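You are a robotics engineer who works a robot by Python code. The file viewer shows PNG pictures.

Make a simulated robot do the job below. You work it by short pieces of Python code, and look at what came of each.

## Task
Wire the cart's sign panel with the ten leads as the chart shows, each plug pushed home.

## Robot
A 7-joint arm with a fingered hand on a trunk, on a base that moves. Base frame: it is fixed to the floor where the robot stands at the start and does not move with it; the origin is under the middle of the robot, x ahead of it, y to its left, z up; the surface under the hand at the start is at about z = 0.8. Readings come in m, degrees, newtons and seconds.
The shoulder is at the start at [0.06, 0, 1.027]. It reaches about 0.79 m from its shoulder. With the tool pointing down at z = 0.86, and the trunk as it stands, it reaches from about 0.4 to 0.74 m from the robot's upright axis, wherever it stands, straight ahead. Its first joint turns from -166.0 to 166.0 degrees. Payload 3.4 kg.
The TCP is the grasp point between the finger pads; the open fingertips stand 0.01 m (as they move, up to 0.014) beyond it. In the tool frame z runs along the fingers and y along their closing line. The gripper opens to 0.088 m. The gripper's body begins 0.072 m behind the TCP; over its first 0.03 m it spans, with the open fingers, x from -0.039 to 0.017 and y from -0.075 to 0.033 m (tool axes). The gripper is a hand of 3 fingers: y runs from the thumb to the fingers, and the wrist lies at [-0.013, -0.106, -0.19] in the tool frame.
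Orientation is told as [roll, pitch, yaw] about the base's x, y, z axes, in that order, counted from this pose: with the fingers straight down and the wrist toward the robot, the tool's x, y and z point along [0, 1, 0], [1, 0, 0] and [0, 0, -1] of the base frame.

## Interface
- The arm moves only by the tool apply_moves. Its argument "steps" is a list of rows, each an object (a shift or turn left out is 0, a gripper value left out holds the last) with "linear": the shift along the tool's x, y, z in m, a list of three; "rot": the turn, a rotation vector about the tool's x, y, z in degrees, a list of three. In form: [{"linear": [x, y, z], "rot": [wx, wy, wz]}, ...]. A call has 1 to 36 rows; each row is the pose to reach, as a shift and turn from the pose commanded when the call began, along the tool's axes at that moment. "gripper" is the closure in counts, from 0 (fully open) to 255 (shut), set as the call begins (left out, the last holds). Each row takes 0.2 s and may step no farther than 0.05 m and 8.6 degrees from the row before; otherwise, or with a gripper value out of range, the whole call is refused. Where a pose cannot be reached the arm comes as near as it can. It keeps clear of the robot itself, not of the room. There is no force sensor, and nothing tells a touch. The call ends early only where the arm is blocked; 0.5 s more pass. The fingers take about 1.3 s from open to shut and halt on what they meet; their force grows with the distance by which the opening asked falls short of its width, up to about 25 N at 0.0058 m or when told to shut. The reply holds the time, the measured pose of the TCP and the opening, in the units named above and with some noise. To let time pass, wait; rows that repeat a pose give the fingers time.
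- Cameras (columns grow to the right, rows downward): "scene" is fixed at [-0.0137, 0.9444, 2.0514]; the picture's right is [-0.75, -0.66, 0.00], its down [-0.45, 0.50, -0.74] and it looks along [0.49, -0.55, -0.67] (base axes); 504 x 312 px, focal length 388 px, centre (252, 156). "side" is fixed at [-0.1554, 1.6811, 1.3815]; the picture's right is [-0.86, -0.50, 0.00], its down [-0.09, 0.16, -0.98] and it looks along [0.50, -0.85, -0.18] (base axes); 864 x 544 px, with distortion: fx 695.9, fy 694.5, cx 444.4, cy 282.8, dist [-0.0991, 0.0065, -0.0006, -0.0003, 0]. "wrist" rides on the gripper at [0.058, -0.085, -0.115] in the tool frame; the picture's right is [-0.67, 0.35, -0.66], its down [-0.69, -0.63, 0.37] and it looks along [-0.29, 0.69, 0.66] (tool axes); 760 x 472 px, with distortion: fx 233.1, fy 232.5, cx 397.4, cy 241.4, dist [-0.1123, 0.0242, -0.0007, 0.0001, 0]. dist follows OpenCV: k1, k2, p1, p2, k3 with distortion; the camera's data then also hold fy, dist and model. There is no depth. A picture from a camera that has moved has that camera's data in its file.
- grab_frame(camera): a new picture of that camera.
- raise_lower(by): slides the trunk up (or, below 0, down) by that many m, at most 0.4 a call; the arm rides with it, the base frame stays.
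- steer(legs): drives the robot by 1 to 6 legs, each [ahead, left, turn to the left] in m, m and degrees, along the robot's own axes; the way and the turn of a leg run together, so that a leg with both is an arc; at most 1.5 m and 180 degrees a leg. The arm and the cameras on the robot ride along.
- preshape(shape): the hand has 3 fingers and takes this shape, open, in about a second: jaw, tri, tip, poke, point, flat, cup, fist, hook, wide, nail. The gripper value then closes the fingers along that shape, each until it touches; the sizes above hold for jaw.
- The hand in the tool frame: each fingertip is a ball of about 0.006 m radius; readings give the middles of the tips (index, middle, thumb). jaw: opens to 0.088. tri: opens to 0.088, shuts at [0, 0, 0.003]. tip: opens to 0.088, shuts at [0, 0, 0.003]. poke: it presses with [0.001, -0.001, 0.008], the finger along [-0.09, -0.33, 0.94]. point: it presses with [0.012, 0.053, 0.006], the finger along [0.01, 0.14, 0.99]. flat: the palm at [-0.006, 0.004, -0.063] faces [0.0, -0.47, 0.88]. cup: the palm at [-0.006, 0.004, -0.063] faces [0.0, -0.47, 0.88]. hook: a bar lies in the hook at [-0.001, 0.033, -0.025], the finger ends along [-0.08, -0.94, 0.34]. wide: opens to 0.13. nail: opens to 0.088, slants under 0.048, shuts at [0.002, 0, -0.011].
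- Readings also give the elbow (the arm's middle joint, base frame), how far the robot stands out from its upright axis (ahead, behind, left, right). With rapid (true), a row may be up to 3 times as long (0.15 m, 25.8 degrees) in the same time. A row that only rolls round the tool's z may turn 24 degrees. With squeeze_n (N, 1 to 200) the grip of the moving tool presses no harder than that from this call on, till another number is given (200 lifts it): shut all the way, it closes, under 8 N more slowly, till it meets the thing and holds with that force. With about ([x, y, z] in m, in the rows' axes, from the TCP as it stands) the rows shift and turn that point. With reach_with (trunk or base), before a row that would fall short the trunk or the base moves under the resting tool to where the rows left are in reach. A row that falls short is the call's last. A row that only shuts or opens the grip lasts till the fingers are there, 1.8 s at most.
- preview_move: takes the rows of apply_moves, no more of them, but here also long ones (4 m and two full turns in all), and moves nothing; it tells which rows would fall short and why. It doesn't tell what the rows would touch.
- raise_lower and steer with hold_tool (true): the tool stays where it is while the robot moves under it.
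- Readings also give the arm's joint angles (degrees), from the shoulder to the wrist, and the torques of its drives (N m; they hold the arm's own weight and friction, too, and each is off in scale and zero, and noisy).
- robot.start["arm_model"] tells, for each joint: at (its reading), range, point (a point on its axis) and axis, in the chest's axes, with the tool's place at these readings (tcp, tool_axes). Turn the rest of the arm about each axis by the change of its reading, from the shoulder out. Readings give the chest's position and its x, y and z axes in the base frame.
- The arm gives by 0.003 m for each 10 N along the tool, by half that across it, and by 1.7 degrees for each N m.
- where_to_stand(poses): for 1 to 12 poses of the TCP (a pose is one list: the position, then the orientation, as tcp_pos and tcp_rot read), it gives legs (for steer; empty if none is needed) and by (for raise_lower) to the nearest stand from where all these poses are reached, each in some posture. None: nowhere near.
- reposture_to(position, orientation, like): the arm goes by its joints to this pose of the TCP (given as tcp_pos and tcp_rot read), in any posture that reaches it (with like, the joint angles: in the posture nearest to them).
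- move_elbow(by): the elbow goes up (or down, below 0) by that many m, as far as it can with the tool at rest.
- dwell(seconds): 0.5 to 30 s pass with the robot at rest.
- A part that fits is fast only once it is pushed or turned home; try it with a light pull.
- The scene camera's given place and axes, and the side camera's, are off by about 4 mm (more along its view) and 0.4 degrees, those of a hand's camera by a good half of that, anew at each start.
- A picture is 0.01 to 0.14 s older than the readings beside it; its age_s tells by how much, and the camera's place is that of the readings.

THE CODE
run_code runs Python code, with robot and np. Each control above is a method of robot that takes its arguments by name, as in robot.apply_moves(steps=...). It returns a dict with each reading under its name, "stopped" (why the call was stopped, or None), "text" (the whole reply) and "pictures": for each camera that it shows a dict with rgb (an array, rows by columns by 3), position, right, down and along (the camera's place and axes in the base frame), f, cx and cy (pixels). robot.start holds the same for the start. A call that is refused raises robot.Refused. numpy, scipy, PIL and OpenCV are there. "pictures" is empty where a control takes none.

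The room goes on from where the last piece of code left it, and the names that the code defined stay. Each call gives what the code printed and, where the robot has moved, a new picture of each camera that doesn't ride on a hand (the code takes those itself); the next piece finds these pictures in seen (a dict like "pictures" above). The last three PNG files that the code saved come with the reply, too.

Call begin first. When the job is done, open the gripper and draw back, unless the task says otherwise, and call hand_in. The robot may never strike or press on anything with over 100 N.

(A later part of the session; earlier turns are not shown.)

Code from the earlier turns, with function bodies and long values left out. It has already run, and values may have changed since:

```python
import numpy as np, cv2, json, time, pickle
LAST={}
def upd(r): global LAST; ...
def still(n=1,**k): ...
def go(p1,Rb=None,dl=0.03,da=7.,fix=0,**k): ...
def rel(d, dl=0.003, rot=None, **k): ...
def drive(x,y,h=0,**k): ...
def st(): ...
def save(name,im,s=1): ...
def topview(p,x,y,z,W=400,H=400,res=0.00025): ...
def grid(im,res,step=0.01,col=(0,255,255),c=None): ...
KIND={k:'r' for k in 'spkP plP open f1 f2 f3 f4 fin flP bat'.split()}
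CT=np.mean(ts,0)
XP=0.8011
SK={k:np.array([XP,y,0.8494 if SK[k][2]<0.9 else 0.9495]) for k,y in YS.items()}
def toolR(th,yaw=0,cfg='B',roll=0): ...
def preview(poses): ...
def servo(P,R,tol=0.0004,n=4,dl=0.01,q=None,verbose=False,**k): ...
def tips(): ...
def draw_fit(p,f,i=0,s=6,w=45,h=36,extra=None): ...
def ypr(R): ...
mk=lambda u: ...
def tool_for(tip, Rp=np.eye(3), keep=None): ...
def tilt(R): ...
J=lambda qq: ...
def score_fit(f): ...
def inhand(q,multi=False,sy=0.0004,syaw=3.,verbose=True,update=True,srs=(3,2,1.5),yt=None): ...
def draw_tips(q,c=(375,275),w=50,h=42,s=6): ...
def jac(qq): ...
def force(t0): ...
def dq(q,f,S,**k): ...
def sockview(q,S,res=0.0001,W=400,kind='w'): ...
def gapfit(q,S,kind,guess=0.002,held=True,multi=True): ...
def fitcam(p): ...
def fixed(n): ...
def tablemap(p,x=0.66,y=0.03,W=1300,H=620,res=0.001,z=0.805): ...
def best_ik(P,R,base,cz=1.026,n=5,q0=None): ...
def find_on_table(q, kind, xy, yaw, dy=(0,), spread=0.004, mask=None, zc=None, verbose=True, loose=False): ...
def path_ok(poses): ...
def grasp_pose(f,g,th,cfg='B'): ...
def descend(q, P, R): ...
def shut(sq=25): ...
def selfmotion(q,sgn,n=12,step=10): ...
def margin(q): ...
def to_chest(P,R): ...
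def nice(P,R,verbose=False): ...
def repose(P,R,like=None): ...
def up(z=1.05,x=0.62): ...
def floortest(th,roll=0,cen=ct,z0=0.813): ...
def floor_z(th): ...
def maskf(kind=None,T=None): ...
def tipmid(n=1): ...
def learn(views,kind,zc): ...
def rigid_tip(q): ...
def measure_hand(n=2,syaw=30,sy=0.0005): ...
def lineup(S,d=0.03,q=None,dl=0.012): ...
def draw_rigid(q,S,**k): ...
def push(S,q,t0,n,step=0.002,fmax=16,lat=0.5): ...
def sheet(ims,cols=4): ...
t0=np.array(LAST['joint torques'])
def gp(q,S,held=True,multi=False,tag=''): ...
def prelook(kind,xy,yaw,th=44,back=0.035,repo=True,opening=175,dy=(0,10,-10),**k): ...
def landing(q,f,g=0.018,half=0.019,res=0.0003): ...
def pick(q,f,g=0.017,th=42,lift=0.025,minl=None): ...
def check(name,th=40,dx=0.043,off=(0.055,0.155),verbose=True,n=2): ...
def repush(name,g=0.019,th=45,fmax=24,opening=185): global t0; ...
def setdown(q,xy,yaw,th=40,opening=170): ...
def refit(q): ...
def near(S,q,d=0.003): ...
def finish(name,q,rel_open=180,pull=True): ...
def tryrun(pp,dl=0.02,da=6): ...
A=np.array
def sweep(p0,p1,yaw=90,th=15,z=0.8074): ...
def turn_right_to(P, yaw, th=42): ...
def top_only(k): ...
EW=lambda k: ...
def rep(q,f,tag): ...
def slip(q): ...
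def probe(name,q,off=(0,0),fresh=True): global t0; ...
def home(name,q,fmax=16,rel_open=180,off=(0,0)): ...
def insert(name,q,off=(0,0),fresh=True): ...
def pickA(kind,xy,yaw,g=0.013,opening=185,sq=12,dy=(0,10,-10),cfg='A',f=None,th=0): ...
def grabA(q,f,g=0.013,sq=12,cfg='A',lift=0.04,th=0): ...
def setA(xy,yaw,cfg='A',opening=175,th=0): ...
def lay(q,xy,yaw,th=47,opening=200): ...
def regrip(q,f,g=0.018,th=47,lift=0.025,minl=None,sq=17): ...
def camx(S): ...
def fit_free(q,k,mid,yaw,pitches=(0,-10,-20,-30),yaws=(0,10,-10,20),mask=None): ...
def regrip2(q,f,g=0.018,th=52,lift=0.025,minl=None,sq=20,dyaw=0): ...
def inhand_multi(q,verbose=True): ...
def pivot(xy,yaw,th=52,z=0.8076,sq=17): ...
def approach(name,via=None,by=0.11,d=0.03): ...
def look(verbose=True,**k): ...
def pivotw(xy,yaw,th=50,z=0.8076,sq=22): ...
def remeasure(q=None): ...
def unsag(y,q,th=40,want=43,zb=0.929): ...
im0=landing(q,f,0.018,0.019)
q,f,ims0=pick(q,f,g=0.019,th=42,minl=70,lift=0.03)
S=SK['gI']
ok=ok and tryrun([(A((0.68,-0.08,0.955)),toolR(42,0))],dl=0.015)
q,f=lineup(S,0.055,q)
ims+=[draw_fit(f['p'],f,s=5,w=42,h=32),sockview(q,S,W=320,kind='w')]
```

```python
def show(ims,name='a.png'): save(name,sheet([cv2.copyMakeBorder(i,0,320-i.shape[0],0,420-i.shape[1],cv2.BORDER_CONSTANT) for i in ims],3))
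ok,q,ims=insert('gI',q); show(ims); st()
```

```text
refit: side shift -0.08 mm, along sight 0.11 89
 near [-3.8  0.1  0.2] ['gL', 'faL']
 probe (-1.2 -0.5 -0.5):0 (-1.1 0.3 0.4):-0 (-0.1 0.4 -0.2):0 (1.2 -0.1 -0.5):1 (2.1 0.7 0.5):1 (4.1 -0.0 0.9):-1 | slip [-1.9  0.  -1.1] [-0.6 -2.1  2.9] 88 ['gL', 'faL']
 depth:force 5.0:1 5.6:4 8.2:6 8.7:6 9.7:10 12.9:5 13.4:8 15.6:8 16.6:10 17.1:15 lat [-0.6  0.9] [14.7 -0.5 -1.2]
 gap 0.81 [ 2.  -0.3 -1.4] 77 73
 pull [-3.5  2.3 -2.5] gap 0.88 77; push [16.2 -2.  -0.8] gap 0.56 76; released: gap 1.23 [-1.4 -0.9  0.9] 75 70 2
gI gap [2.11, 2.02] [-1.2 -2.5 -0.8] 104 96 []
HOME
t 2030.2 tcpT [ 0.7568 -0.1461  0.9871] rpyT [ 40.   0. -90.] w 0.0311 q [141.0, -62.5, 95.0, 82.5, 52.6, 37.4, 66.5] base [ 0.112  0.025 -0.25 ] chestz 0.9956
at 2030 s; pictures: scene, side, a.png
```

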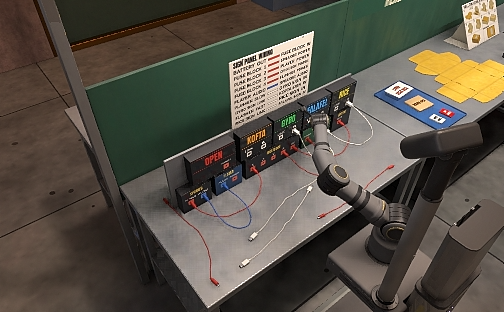

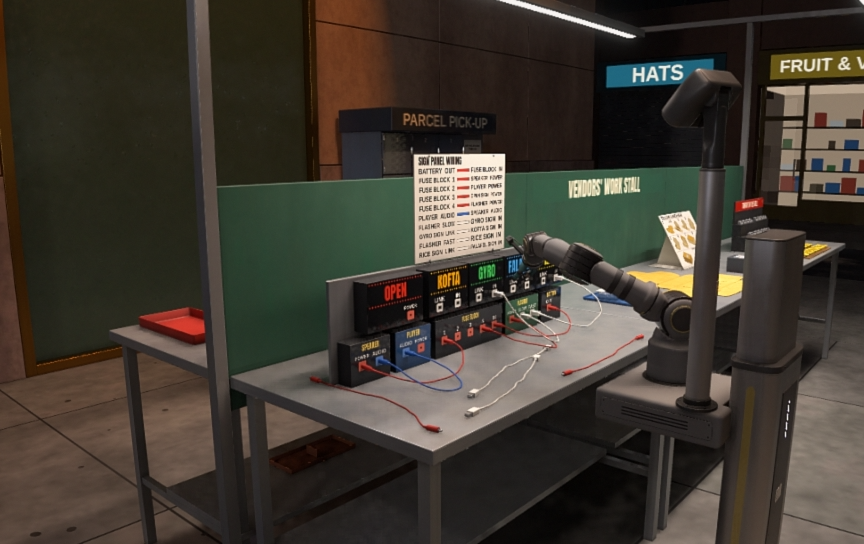

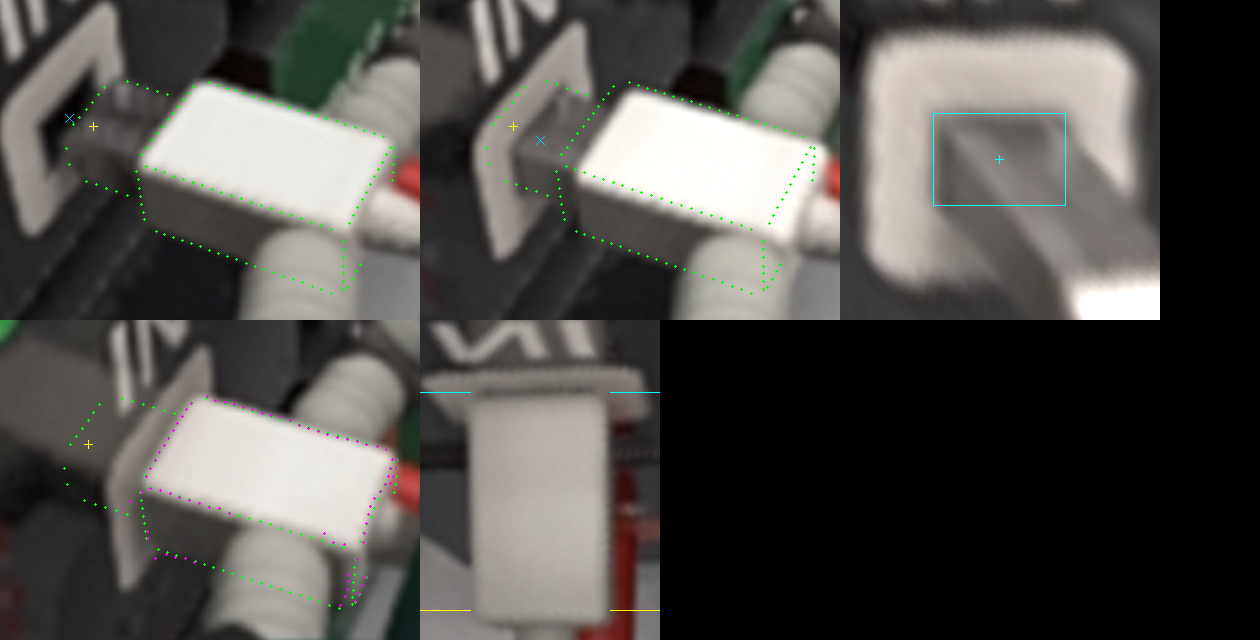

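```python
def check2(name,cam=(0.055,0.06,0.14),th=40,n=2,leave=True):
    S=SK[name]; R=toolR(th,0); P=np.array([XP-cam[0],S[1]+cam[1],S[2]+cam[2]])-R@CT
    go(P+[-0.02,0,0.005],R); q=look(False); q=servo(P,R,q=q,n=1); gs=[]
    for i in range(n):
        if i: q=look(False)
        f=gapfit(q,S,KIND[name],0.001,held=False); gs.append(float(round(f['gap']*1000,2)))
    print(name,'t %.0f'%LAST['t'],'gap',gs,ypr(f['R']),f['n'],f['inl'],q['nob'])
    if leave: rel([-0.03,0,0.005],0.015)
    return q,f,draw_fit(q,f,s=5,w=42,h=32)
q,f,i1=check2('gI',leave=False); upd(robot.dwell(seconds=20)); q=look(False); f=gapfit(q,S,'w',0.001,held=False); print(f['gap'],ypr(f['R']),q['nob'])
show([i1,draw_fit(q,f,s=5,w=42,h=32),draw_fit(q,f,i=None,s=5,w=42,h=32)]); save('b.png',q['rgb'],1.3)
```

```text
gI t 2033 gap [1.49, 1.44] [-0.8 -1.6 -0.5] 79 74 ['faL']
0.0014550632607478464 [-1.  -1.3 -0.4] ['faL']
at 2053 s; pictures: scene, side, a.png, b.png
```

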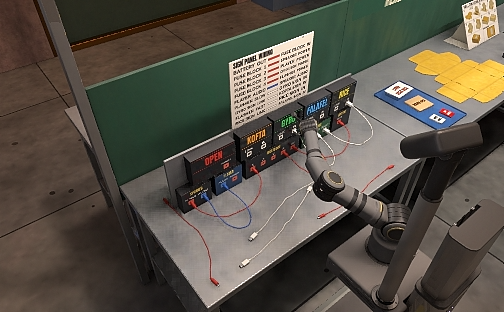

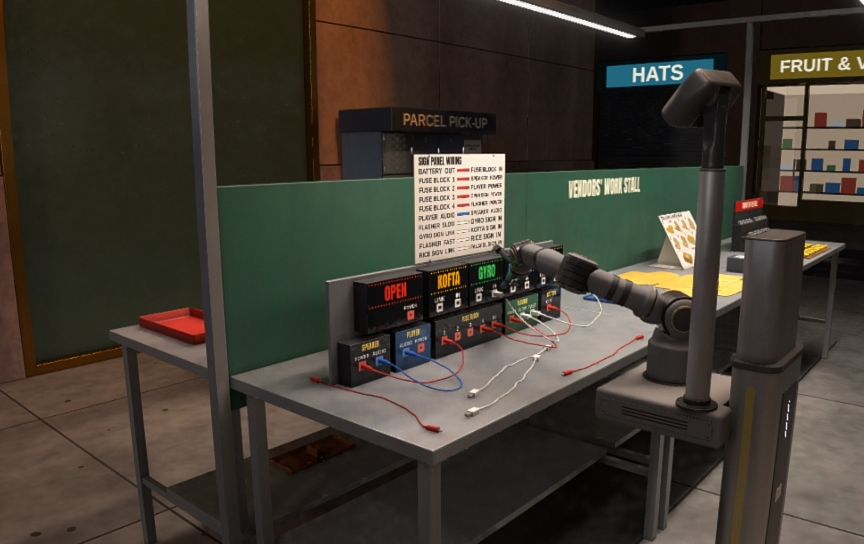

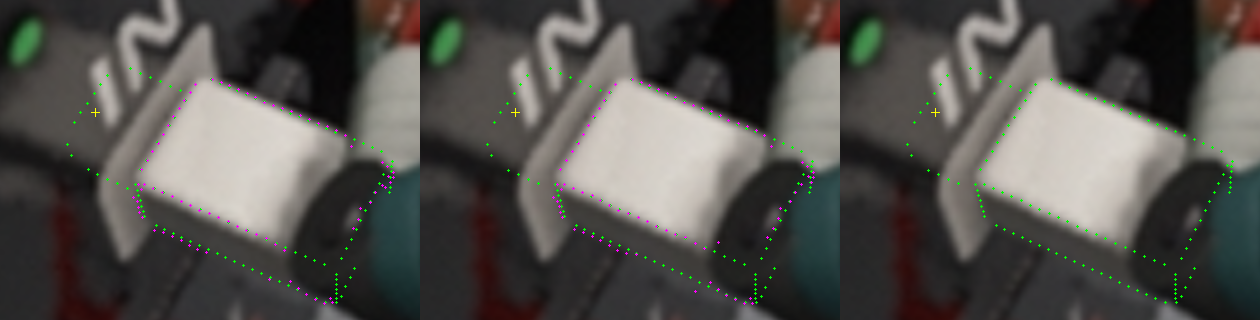

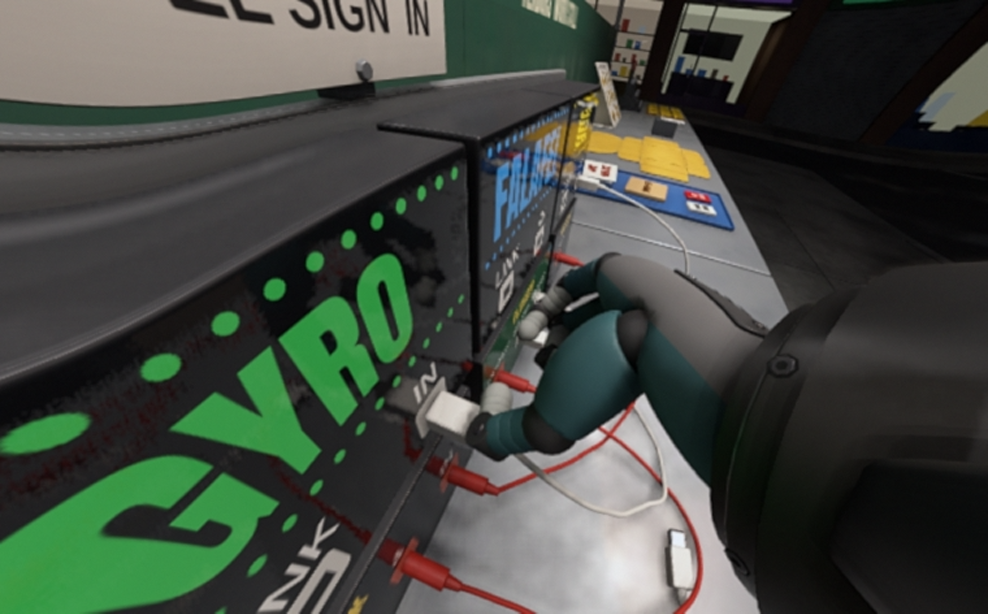

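```python
rel([-0.03,0,0.01],0.01)
q,ims,n=repush('gI',g=0.019,th=44,fmax=22,opening=165)
for i in range(8):
    rel([-0.0012,0,0],0.001); q=look(False); F=force(t0); f=gapfit(q,S,'w',0.0005,multi=False); print('  back F',F.round(1),'gap %.2f'%(f['gap']*1000),f['inl'],q['nob'])
    if F[0]<4: break
still(1,gripper=170)
for i in range(2):
    q=look(False); f=gapfit(q,S,'w',0.0005); print(' open: gap %.2f'%(f['gap']*1000),ypr(f['R']),f['inl'],q['nob'])
ims.append(draw_fit(q,f,s=5,w=42,h=32)); show(ims)
```

```text
before gap 1.25 93 86 ['gL', 'faL']
  F [ 3.2 -0.3 -0.2] gap 1.22 81 78 tcp 0.4
  F [ 8.1 -1.2  0.7] gap 1.17 79 75 tcp 0.8
  F [10.1 -0.4  0.7] gap 1.11 85 80 tcp 1.1
  F [14.1 -1.   1.3] gap 0.78 82 77 tcp 3.2
  F [13.3 -2.3 -0.8] gap 0.98 89 79 tcp 4.5
  F [17.3 -2.6 -0.3] gap 1.04 86 79 tcp 4.9
  F [20.9 -2.7  0.1] gap 0.56 85 74 tcp 6.0
  F [26.5 -4.4 -0.4] gap 0.63 75 71 tcp 6.1
  back F [24.3 -3.  -1.1] gap 0.63 70 ['gL']
  back F [20.8 -2.5 -1.3] gap 0.66 67 ['gL']
  back F [16.3 -1.6 -1.1] gap 0.46 70 ['gL']
  back F [12.   0.5 -1.7] gap 0.50 74 ['gL']
  back F [ 9.2 -1.7 -0.5] gap 0.51 74 ['gL']
  back F [ 7.4 -1.  -2.9] gap 0.84 74 ['gL']
  back F [ 3.8 -0.7 -3.3] gap 0.90 76 ['gL']
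 open: gap 1.23 [ 0.5 -3.6  1.4] 91 ['gL']
 open: gap 1.21 [ 0.6 -3.6  1.9] 86 ['gL']
at 2081 s; pictures: scene, side, a.png
```

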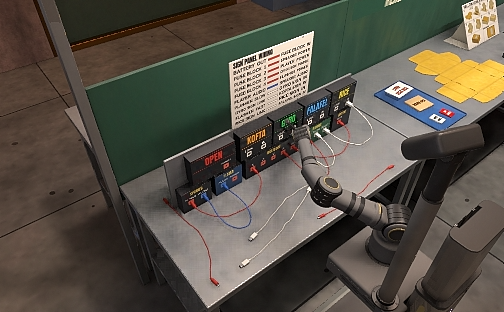

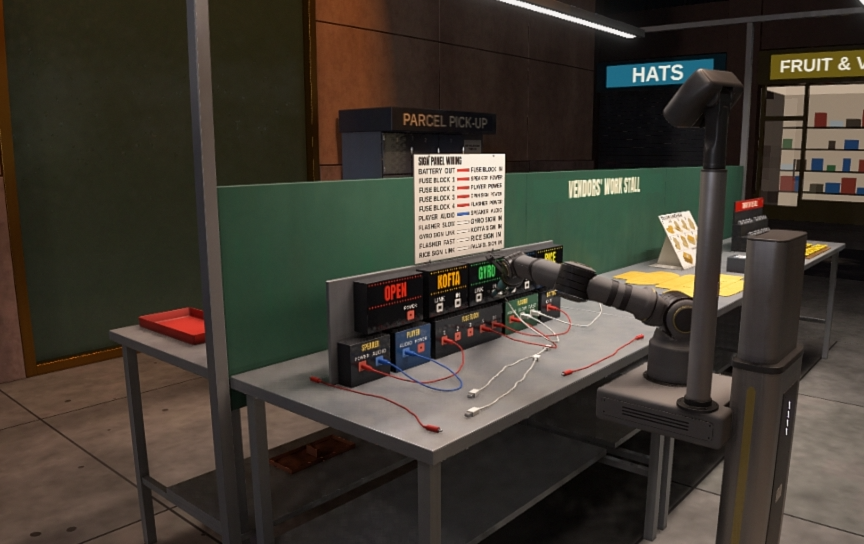

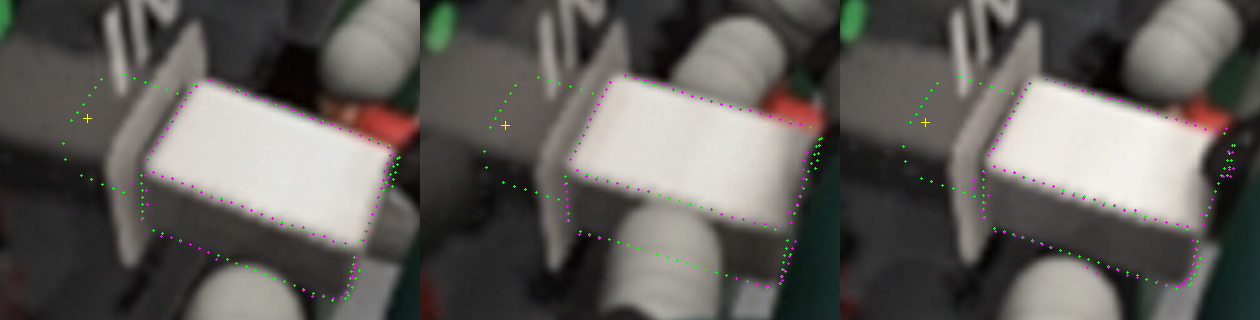

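```python
rel([-0.008,0,0.022],0.004); rel([-0.035,0,0.04],0.012); up(1.08,0.60); drive(0.10,0.22); still(1,gripper=175)
ok=turn_right_to((0.586,0.016),-68,th=42); st()
if ok:
    q,f=prelook('w',(0.586,0.016),-68,th=42,opening=175,repo=False)
    save('a.png',landing(q,f,0.019,0.019)); print(preview([grasp_pose(f,0.019,42)])[:200])
```

```text
t 2097.9 tcpT [0.6055 0.0151 0.8588] rpyT [  41.7    0.  -157.6] w 0.0291 q [-35.5, 79.9, -77.7, 75.8, 22.7, 74.9, 146.3] base [0.096 0.222 0.15 ] chestz 0.9974
loc [] rms 0.00 dP [0. 0. 0.] dR [0. 0. 0.]
t 2099.2 tcpT [0.6058 0.0251 0.8255] rpyT [  42.3    0.3 -158.2] w 0.0291 q [-36.0, 83.3, -75.3, 75.3, 24.3, 73.9, 150.3] base [0.096 0.222 0.15 ] chestz 0.9974
 on table: mid [0.5855 0.0205 0.8053] ypr [-75.7  -0.8  -8. ] n 108 85 rms 0.31
every row is in reach
fingertips at the last pose, as now bent (base frame): [[0.559, -0.08, 0.806], [0.58, -0.053, 0.821], [0.599, -0.076, 0.807]]
at 2099 s; pictures: scene, side, a.png
```

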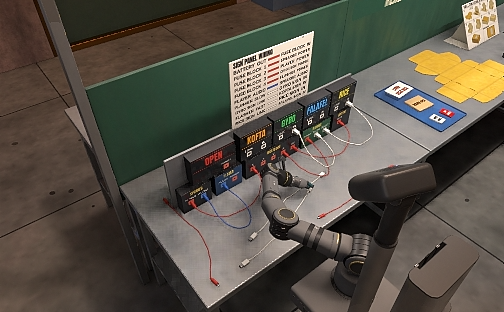

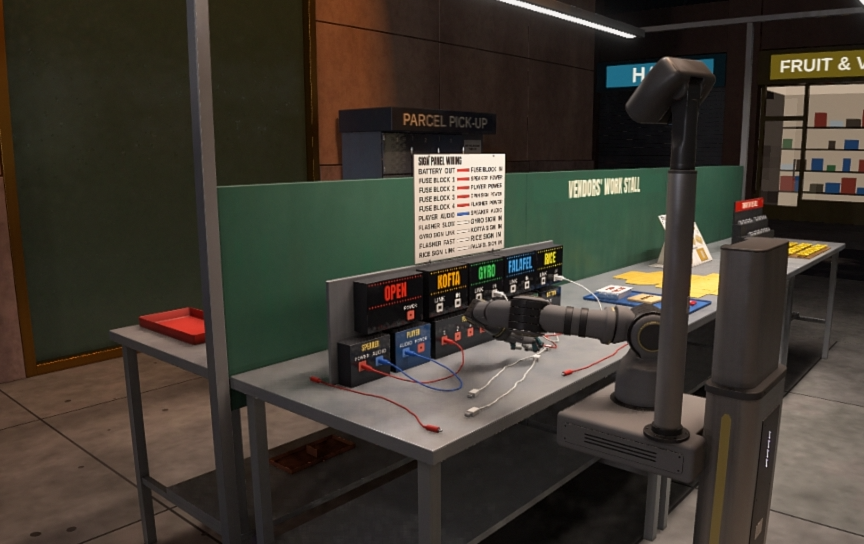

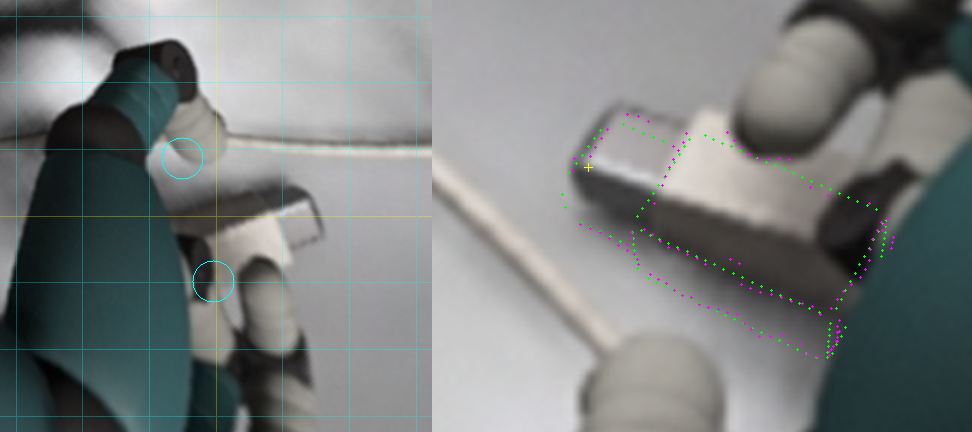

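```python
q,f=prelook('w',(0.579,0.018),-72,th=42,opening=175,repo=False)
save('a.png',landing(q,f,0.019,0.019)); print(preview([grasp_pose(f,0.019,42)])[:200])
```

```text
loc [] rms 0.00 dP [0. 0. 0.] dR [0. 0. 0.]
t 2100.2 tcpT [0.598  0.0245 0.8252] rpyT [  41.6   -0.2 -162. ] w 0.0291 q [-34.3, 83.5, -75.1, 73.1, 24.5, 78.0, 152.2] base [0.096 0.222 0.15 ] chestz 0.9974
 on table: mid [0.5798 0.017  0.8052] ypr [-67.1   0.2   3. ] n 109 92 rms 0.29
every row is in reach
fingertips at the last pose, as now bent (base frame): [[0.553, -0.085, 0.806], [0.57, -0.055, 0.82], [0.593, -0.076, 0.806]]
at 2100 s; pictures: scene, side, a.png
```

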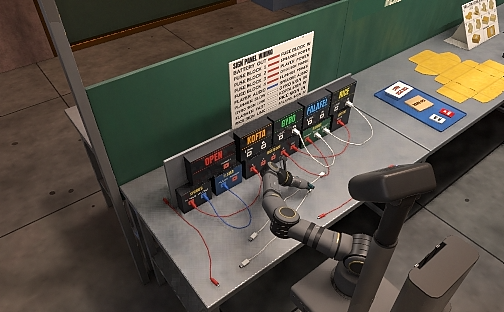

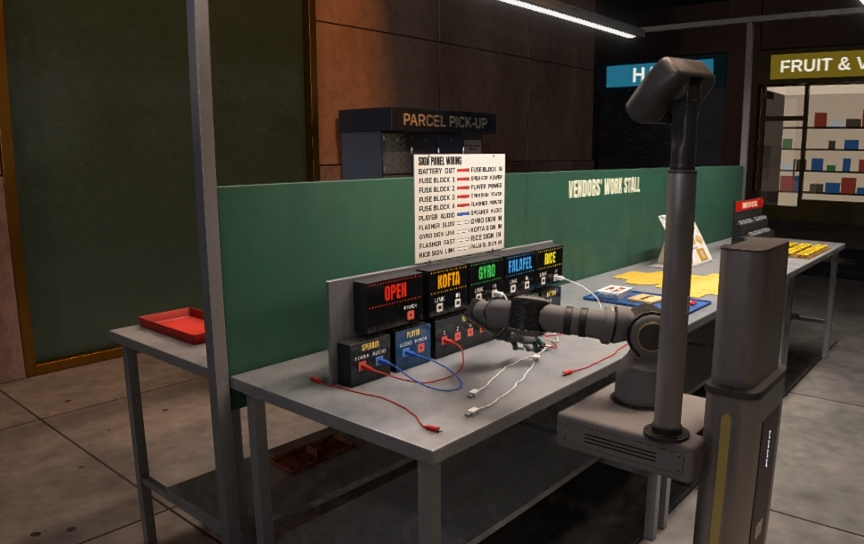

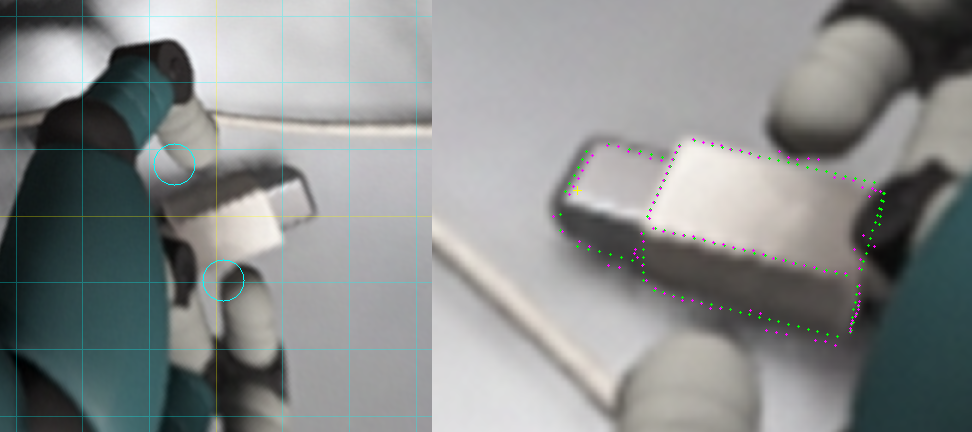

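```python
q,f,ims0=pick(q,f,g=0.019,th=42,minl=70,lift=0.03)
save('b.png',np.hstack(ims0)); print('tilt',tilt(tool_for(SK['rI'])[1]))
```

```text
at grasp, off by [0.1 0.1 1.4] 0
 on table: mid [0.5819 0.0176 0.805 ] ypr [-71.2   0.4   1.4] n 107 91 rms 0.28
 plug tip [ 0.5884 -0.0065  0.834 ] ypr [-72.    0.8   2.9] grip [ 0.2 -0.3 -8.6] n 108 102 rms 0.21 dil -0.05
 width 0.0109 tips [  2.1  10.6  -9.9   1.8 -14.5 -10.6] pinch in plug frame [-18.9   1.8   2.3]
tilt 42.72489369648277
at 2113 s; pictures: scene, side, b.png
```

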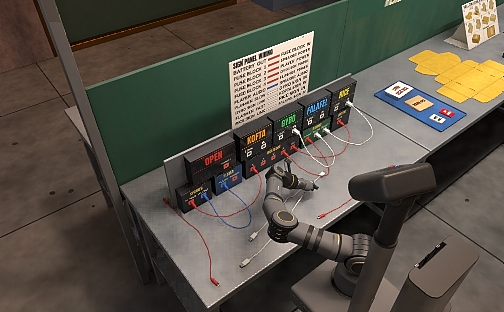

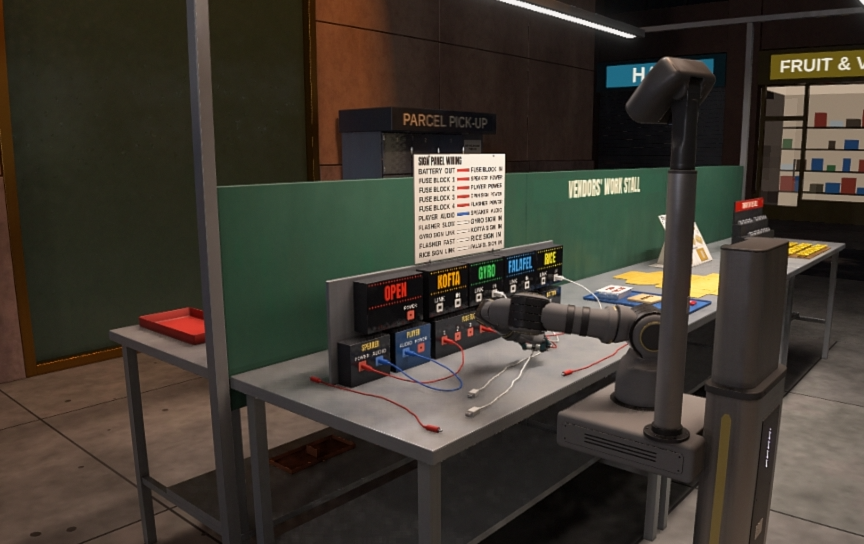

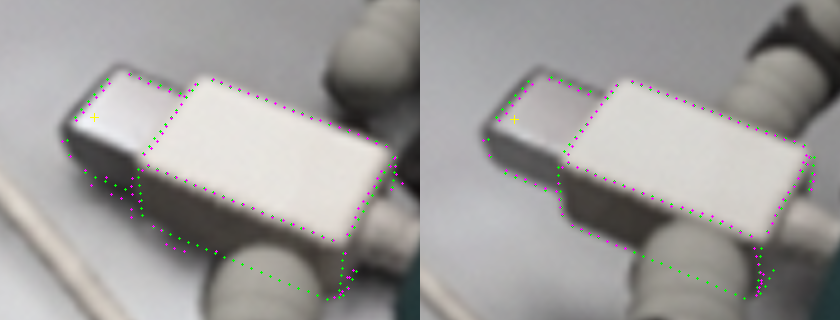

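```python
S=SK['rL']
ok=tryrun([(A((0.55,0.0,0.90)),toolR(46,-65))],dl=0.015)
drive(0.09,0.0); drive(0.09,-0.10); st()
ok=ok and tryrun([(A((0.60,-0.35,0.94)),toolR(46,-40)),(A((0.68,-0.36,0.955)),toolR(42,0))],dl=0.015); drive(0.11,-0.25,hold_tool=True); st()
q,f=remeasure(); q,f=lineup(S,0.075,q); ims=[draw_fit(f['p'],f,s=5,w=42,h=32)]
q,f=lineup(S,0.06,q); ims+=[draw_fit(f['p'],f,s=5,w=42,h=32),sockview(q,S,W=320,kind='w')]; print(q['nob'],camx(S))
save('a.png',np.hstack(ims)); save('b.png',q['rgb'],1.3)
```

```text
t 2118.1 tcpT [ 0.5373 -0.3243  0.9018] rpyT [  46.2    0.1 -154.8] w 0.0109 q [-47.8, 76.0, -84.5, 98.2, 21.0, 62.9, 140.2] base [ 0.087 -0.1    0.05 ] chestz 0.9953
t 2125.6 tcpT [ 0.6809 -0.3593  0.9535] rpyT [ 42.1   0.2 -90.5] w 0.0109 q [-62.6, 44.6, -80.2, 110.4, 14.5, 19.1, 96.2] base [ 0.108 -0.249 -0.35 ] chestz 0.9959
  t 2126 rpy [ 39.4  -1.8 -86.2] cam 0.048 103 102 rms 0.17
 plug tip [ 0.7258 -0.3619  0.9496] ypr [ 0.1 -0.8 -0. ] grip [ 1.  -1.  -9.1] n 102 100 rms 0.16 dil -0.04
 tilt 38.8 rpy [ 38.7  -1.9 -86.6] tips [ 0.0019  0.0099 -0.0102  0.0034 -0.0145 -0.012 ]
 plug tip [ 0.7409 -0.361   0.949 ] ypr [ 1.4  0.4 -0. ] grip [ 0.5 -0.9 -8.7] n 101 99 rms 0.16 dil -0.02
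 tilt 38.9 rpy [ 38.9  -1.7 -87.9] tips [ 0.0019  0.0099 -0.0102  0.0019 -0.0135 -0.011 ]
['faI', 'rL'] 0.044325307221399934
at 2130 s; pictures: scene, side, a.png, b.png
```

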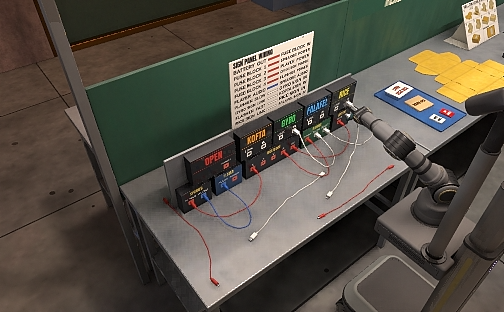

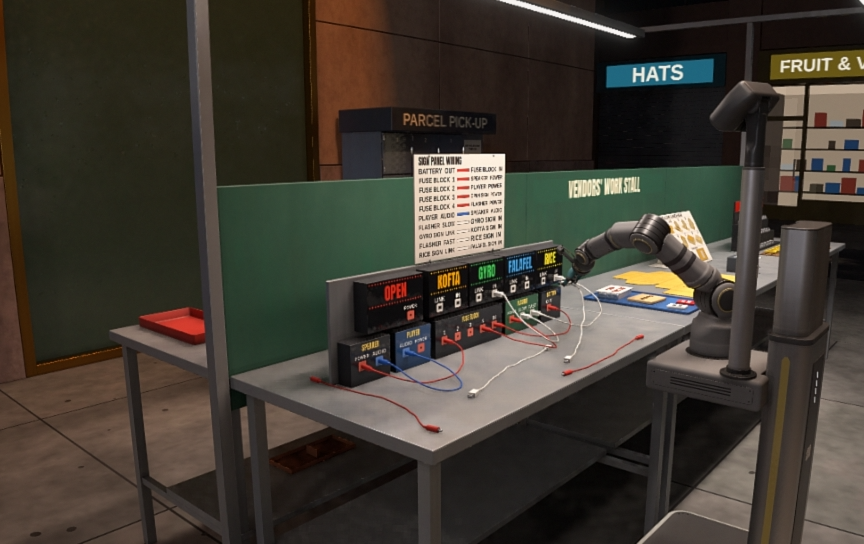

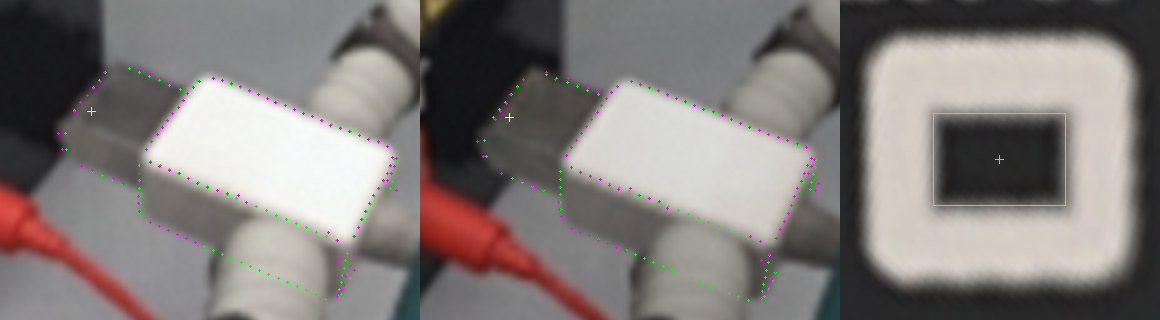

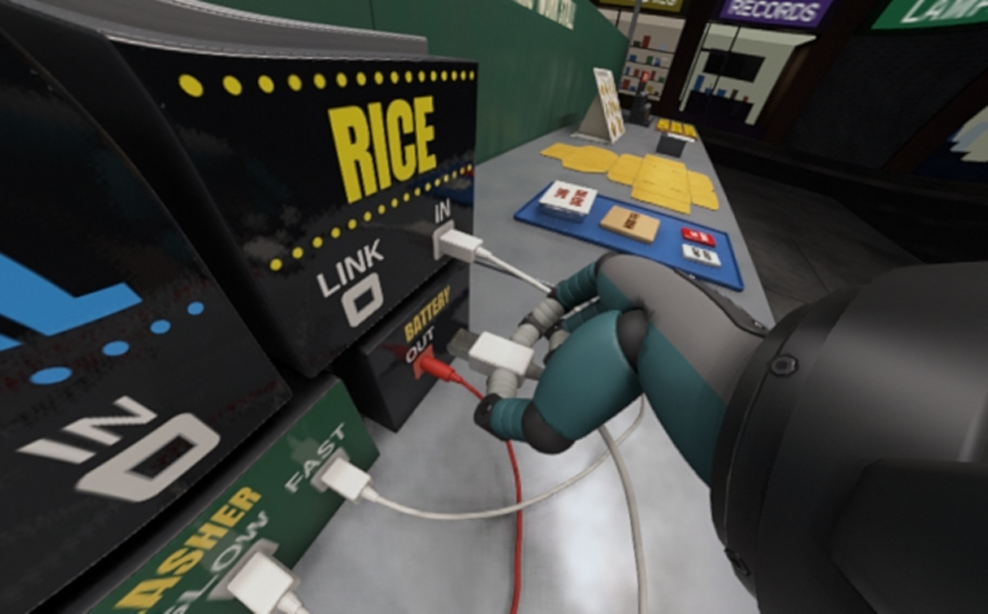

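```python
ok,q,ims=insert('rL',q); show(ims); st()
if ok:
    up(1.08,0.60); ps=fixed('scene'); save('b.png',tablemap(ps,0.62,-0.1,900,480,0.001))
```

```text
refit: side shift -0.11 mm, along sight -0.63 95
 near [-3.5 -0.4 -0.1] ['faI']
 probe (-0.9 0.0 0.5):1 (-0.8 -0.0 0.4):-0 (-0.1 0.2 -1.0):-0 (1.4 0.0 -1.6):0 (2.0 0.3 0.5):1 (3.2 -0.3 -0.7):3 | slip [-0.1  0.2 -0.3] [-1.  -2.2  3. ] 84 []
 depth:force 2.2:6 5.1:5 6.4:7 7.6:10 8.4:10 11.3:9 12.2:12 13.7:13 16.5:15 lat [0.5 0. ] [14.9  0.3  3.2]
 gap -0.56 [ 0.8 -1.8 -0.8] 82 76
 pull [-4.8 -0.5  2. ] gap 0.61 70; push [14.2 -2.7  4.7] gap 1.81 70; released: gap 0.78 [ 0.4 -0.2  0.1] 75 68 1
rL gap [0.76, 1.56] [-0.3  0.5 -0.4] 102 92 []
HOME
t 2177.9 tcpT [ 0.7609 -0.4261  0.9866] rpyT [ 40.4   0.2 -89.8] w 0.032 q [-32.4, 47.1, -64.5, 81.1, 16.8, 29.2, 87.3] base [ 0.108 -0.248 -0.35 ] chestz 0.9952
at 2181 s; pictures: scene, side, a.png, b.png
```

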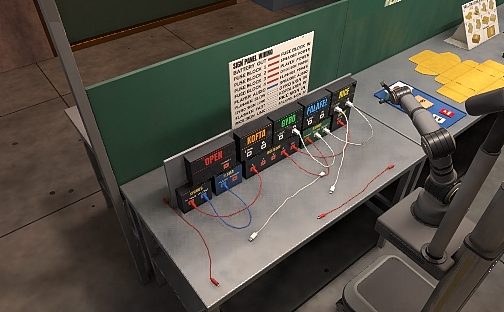

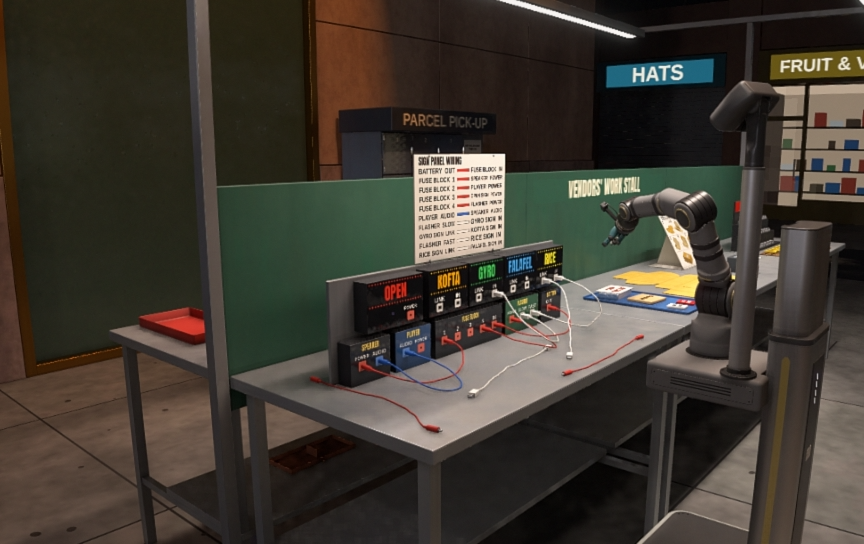

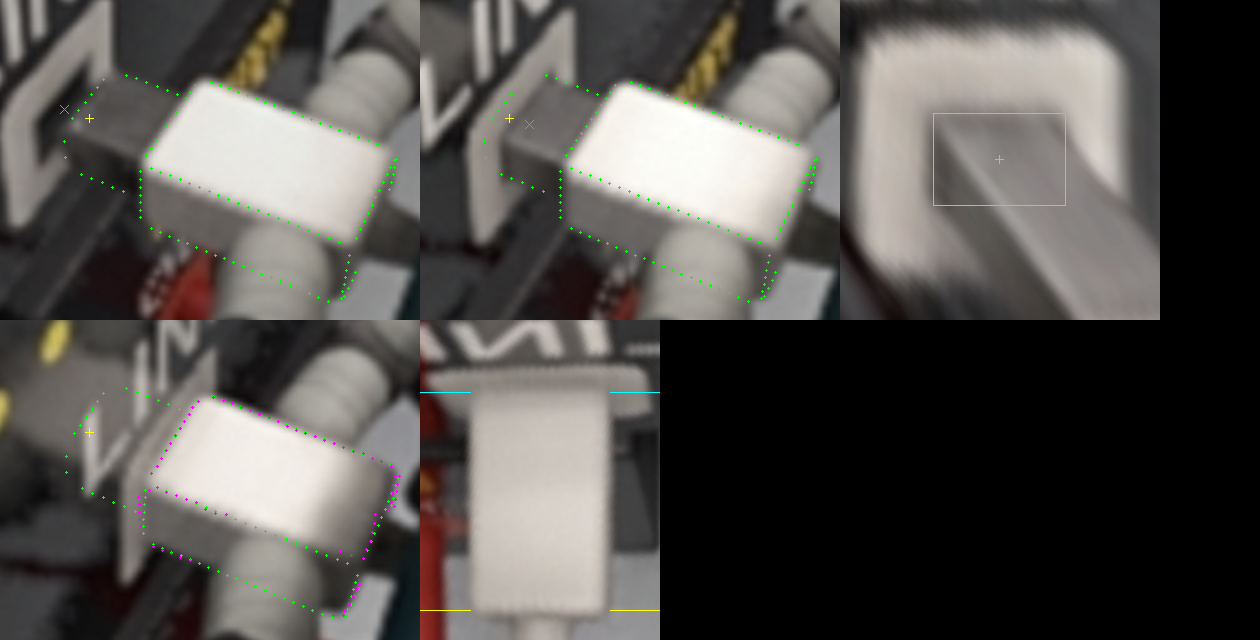

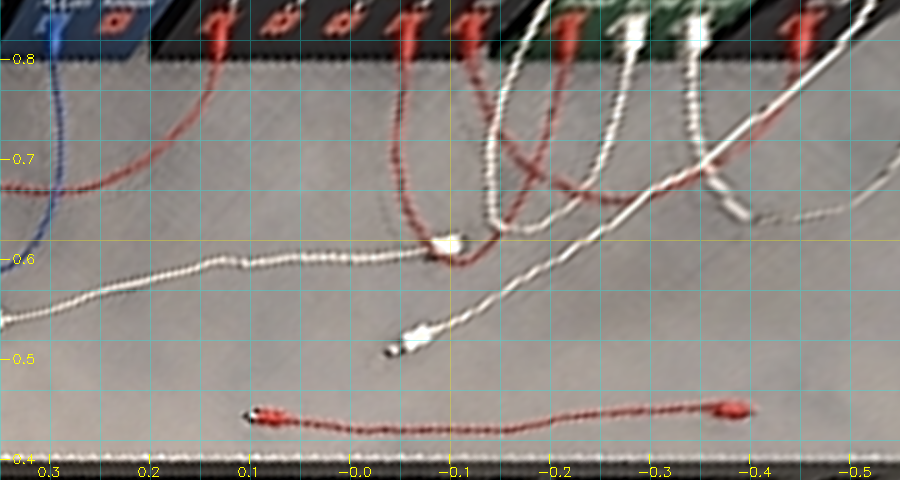

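```python
drive(-0.03,-0.06)
q,f=prelook('w',(0.518,-0.063),120,th=42,opening=175); save('a.png',landing(q,f,0.018,0.019))
```

```text
loc ['f2', 'f3', 'kL', 'kI', 'gL'] rms 0.04 dP [-0.7  0.   0.1] dR [-0.05 -0.1   0.02]
t 2189.4 tcpT [ 0.5001 -0.0741  0.8254] rpyT [41.7  0.  30.4] w 0.0266 q [31.2, 51.5, 13.4, 80.1, 48.7, 64.7, -66.2] base [-0.029 -0.062  0.25 ] chestz 0.996
 on table: mid [ 0.5183 -0.0627  0.8056] ypr [115.6   1.5   0.5] n 116 109 rms 0.20
at 2189 s; pictures: scene, side, a.png
```

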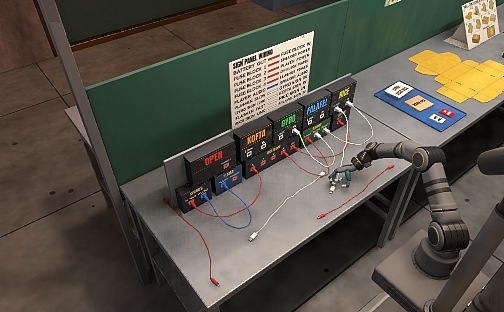

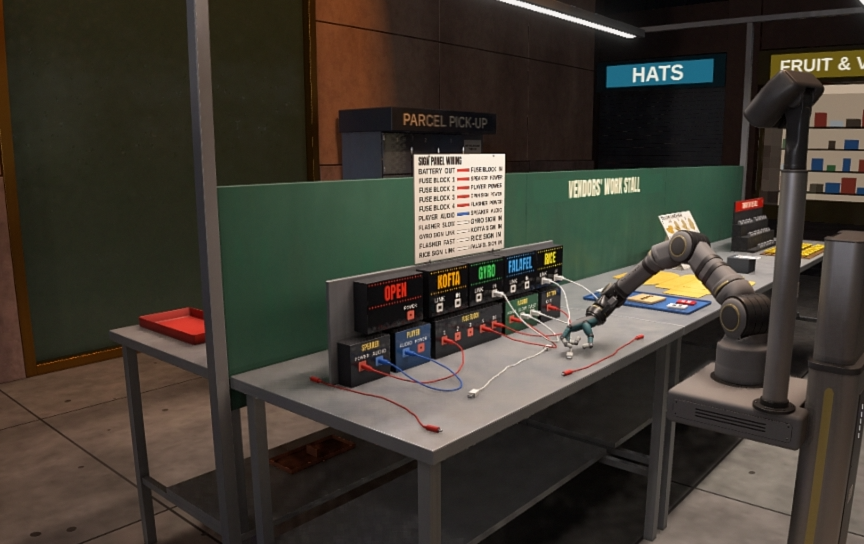

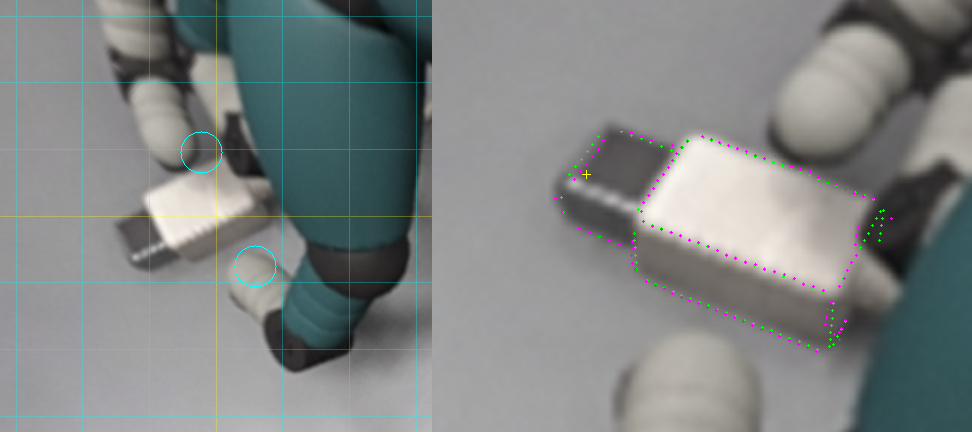

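```python
S=SK['faI']
q,f,ims0=pick(q,f,g=0.019,th=42,minl=70,lift=0.03); print('tilt',tilt(tool_for(S)[1])); ims=[]
if f['inl']>70:
    ok=tryrun([(A((0.53,-0.12,0.89)),toolR(44,95)),(A((0.58,-0.20,0.94)),toolR(44,45))],dl=0.015)
    drive(0.09,-0.14,hold_tool=True)
    ok=ok and tryrun([(A((0.68,-0.26,0.955)),toolR(42,0))],dl=0.015); drive(0.11,-0.15,hold_tool=True); st()
    q,f=remeasure(); q,f=lineup(S,0.075,q); ims=[draw_fit(f['p'],f,s=5,w=42,h=32)]
    q,f=lineup(S,0.06,q); ims+=[draw_fit(f['p'],f,s=5,w=42,h=32),sockview(q,S,W=320,kind='w')]; print(q['nob'],camx(S))
show(ims0+ims); save('b.png',q['rgb'],1.3)
```

```text
at grasp, off by [0.2 0.  0.1] 5
 on table: mid [ 0.5146 -0.0635  0.8054] ypr [111.3   0.6  -0.9] n 110 107 rms 0.18
 plug tip [ 0.5052 -0.0386  0.8346] ypr [114.5   0.6   0.2] grip [ 1.4 -2.4 -9.5] n 100 95 rms 0.21 dil -0.11
 width 0.0087 tips [  4.    9.6  -8.7   3.2 -16.2 -10.5] pinch in plug frame [-17.5   1.    1.6]
tilt 42.51707280034267
t 2216.3 tcpT [ 0.6798 -0.2605  0.9562] rpyT [ 42.   -0.3 -90.1] w 0.0095 q [115.4, -65.6, 86.9, 111.2, 62.0, 30.4, 61.1] base [ 0.111 -0.15  -0.15 ] chestz 0.9964
  t 2217 rpy [ 37.8  -1.1 -91.3] cam 0.037 108 104 rms 0.20
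 plug tip [ 0.7263 -0.2618  0.951 ] ypr [ 1.1 -1.3  1. ] grip [ 2.6 -2.5 -8.7] n 111 105 rms 0.20 dil -0.07
 tilt 36.6 rpy [ 36.6  -1.9 -92.2] tips [ 0.0028  0.0087 -0.0098  0.0031 -0.0165 -0.0111]
 plug tip [ 0.7407 -0.2614  0.9484] ypr [-0.1  0.6  0. ] grip [ 2.6 -2.5 -8.9] n 111 102 rms 0.21 dil -0.05
 tilt 37.2 rpy [ 37.3  -1.8 -92.1] tips [ 0.0028  0.0087 -0.0098  0.0031 -0.0165 -0.0111]
['faL', 'faI'] 0.03471785275209194
at 2220 s; pictures: scene, side, a.png, b.png
```

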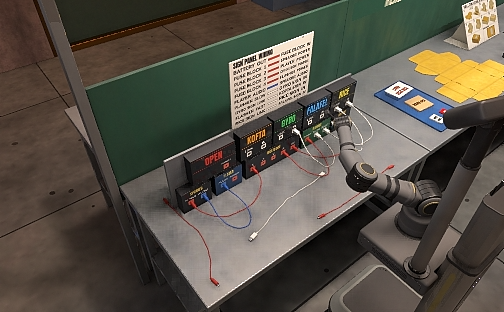

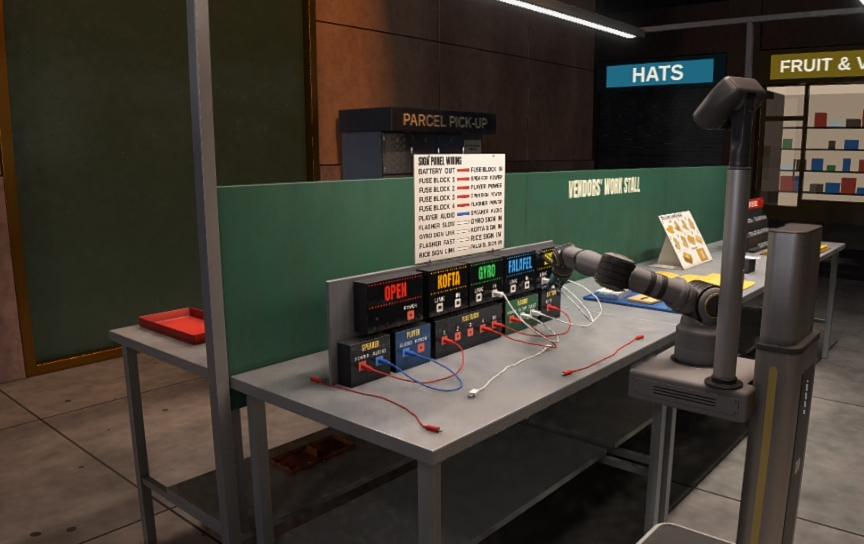

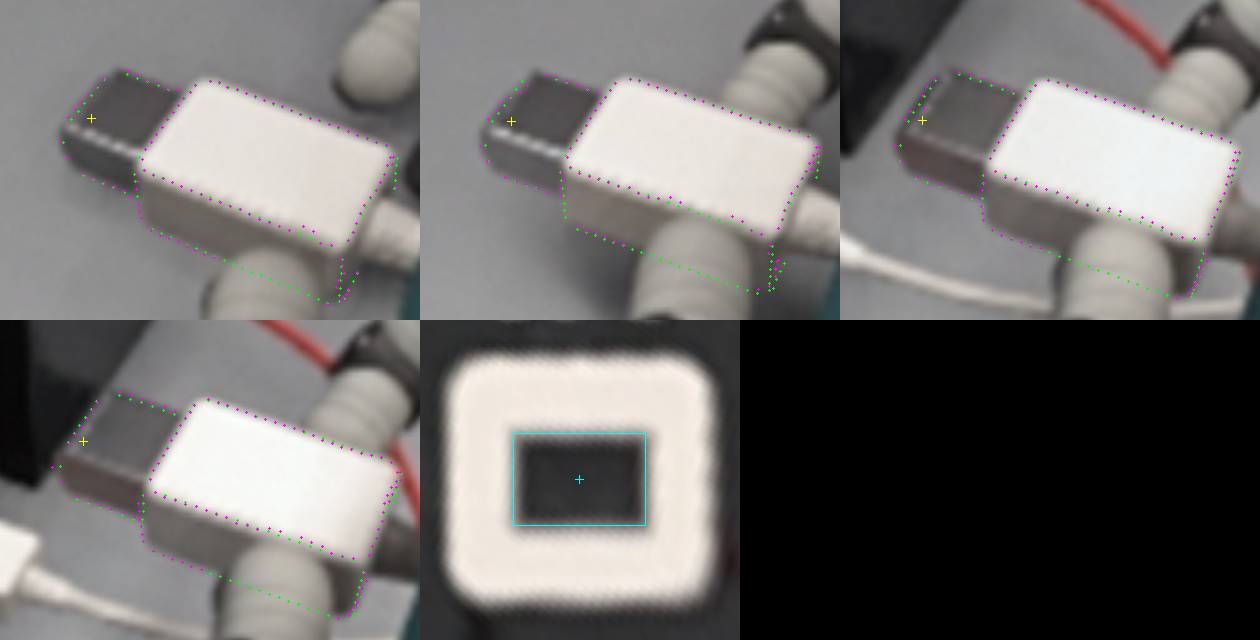

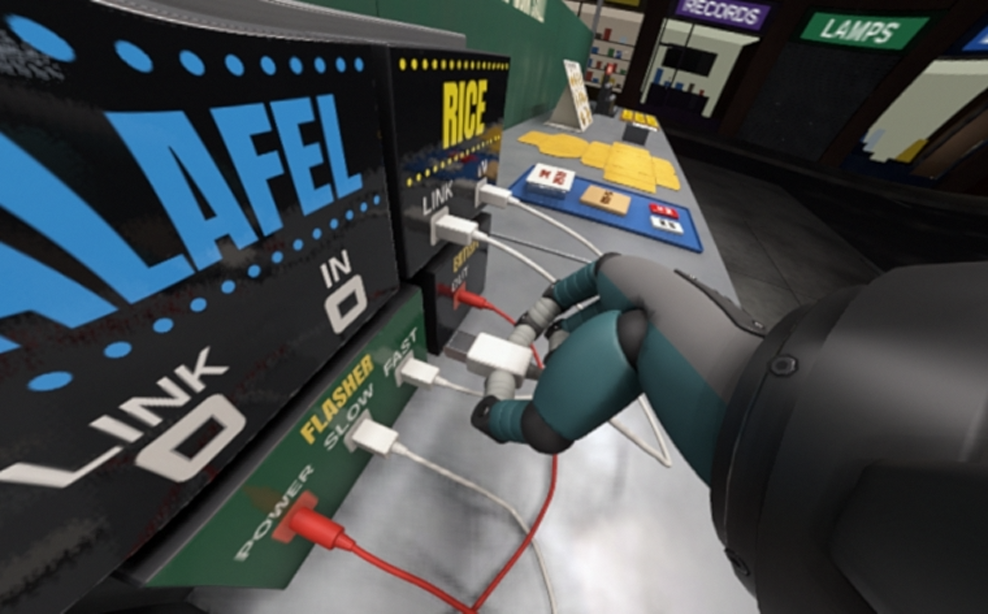

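```python
ok,q,ims=insert('faI',q); show(ims); st()
if ok:
    up(1.08,0.60); ps=fixed('scene'); save('b.png',tablemap(ps,0.62,0.03,1300,480,0.001))
```

```text
refit: side shift 0.04 mm, along sight -0.27 86
 near [-3.   0.1  0.4] ['faL']
 probe (-1.8 -0.5 0.6):-0 (-1.5 0.3 -0.2):-0 (-0.4 0.4 -1.2):-0 (0.6 -0.2 0.9):1 (2.3 -0.0 0.7):2 (3.2 -0.2 -0.8):3 | slip [ 0.1  0.1 -0.1] [-0.9 -3.2  3.4] 65 ['faL']
 depth:force 5.2:3 5.9:4 6.9:7 7.8:10 8.3:10 9.8:13 13.4:9 13.6:14 15.2:14 16.2:17 lat [0.2 0.4] [17.4 -2.6 -0.7]
 gap 0.16 [ 1.6 -1.6 -0.8] 80 62
 pull [-5.1  0.  -2.7] gap 0.49 91; push [14.7 -2.6 -3.3] gap 0.56 62; released: gap 1.13 [ 0.9 -1.4  0.6] 70 65 1
faI gap [1.3, 1.08] [ 0.2 -5.6 -1.1] 114 107 []
HOME
t 2275.3 tcpT [ 0.7576 -0.3254  0.9833] rpyT [ 40.    0.  -89.7] w 0.03 q [141.9, -59.7, 98.5, 82.9, 48.1, 34.8, 68.0] base [ 0.111 -0.15  -0.15 ] chestz 0.9954
at 2278 s; pictures: scene, side, a.png, b.png
```

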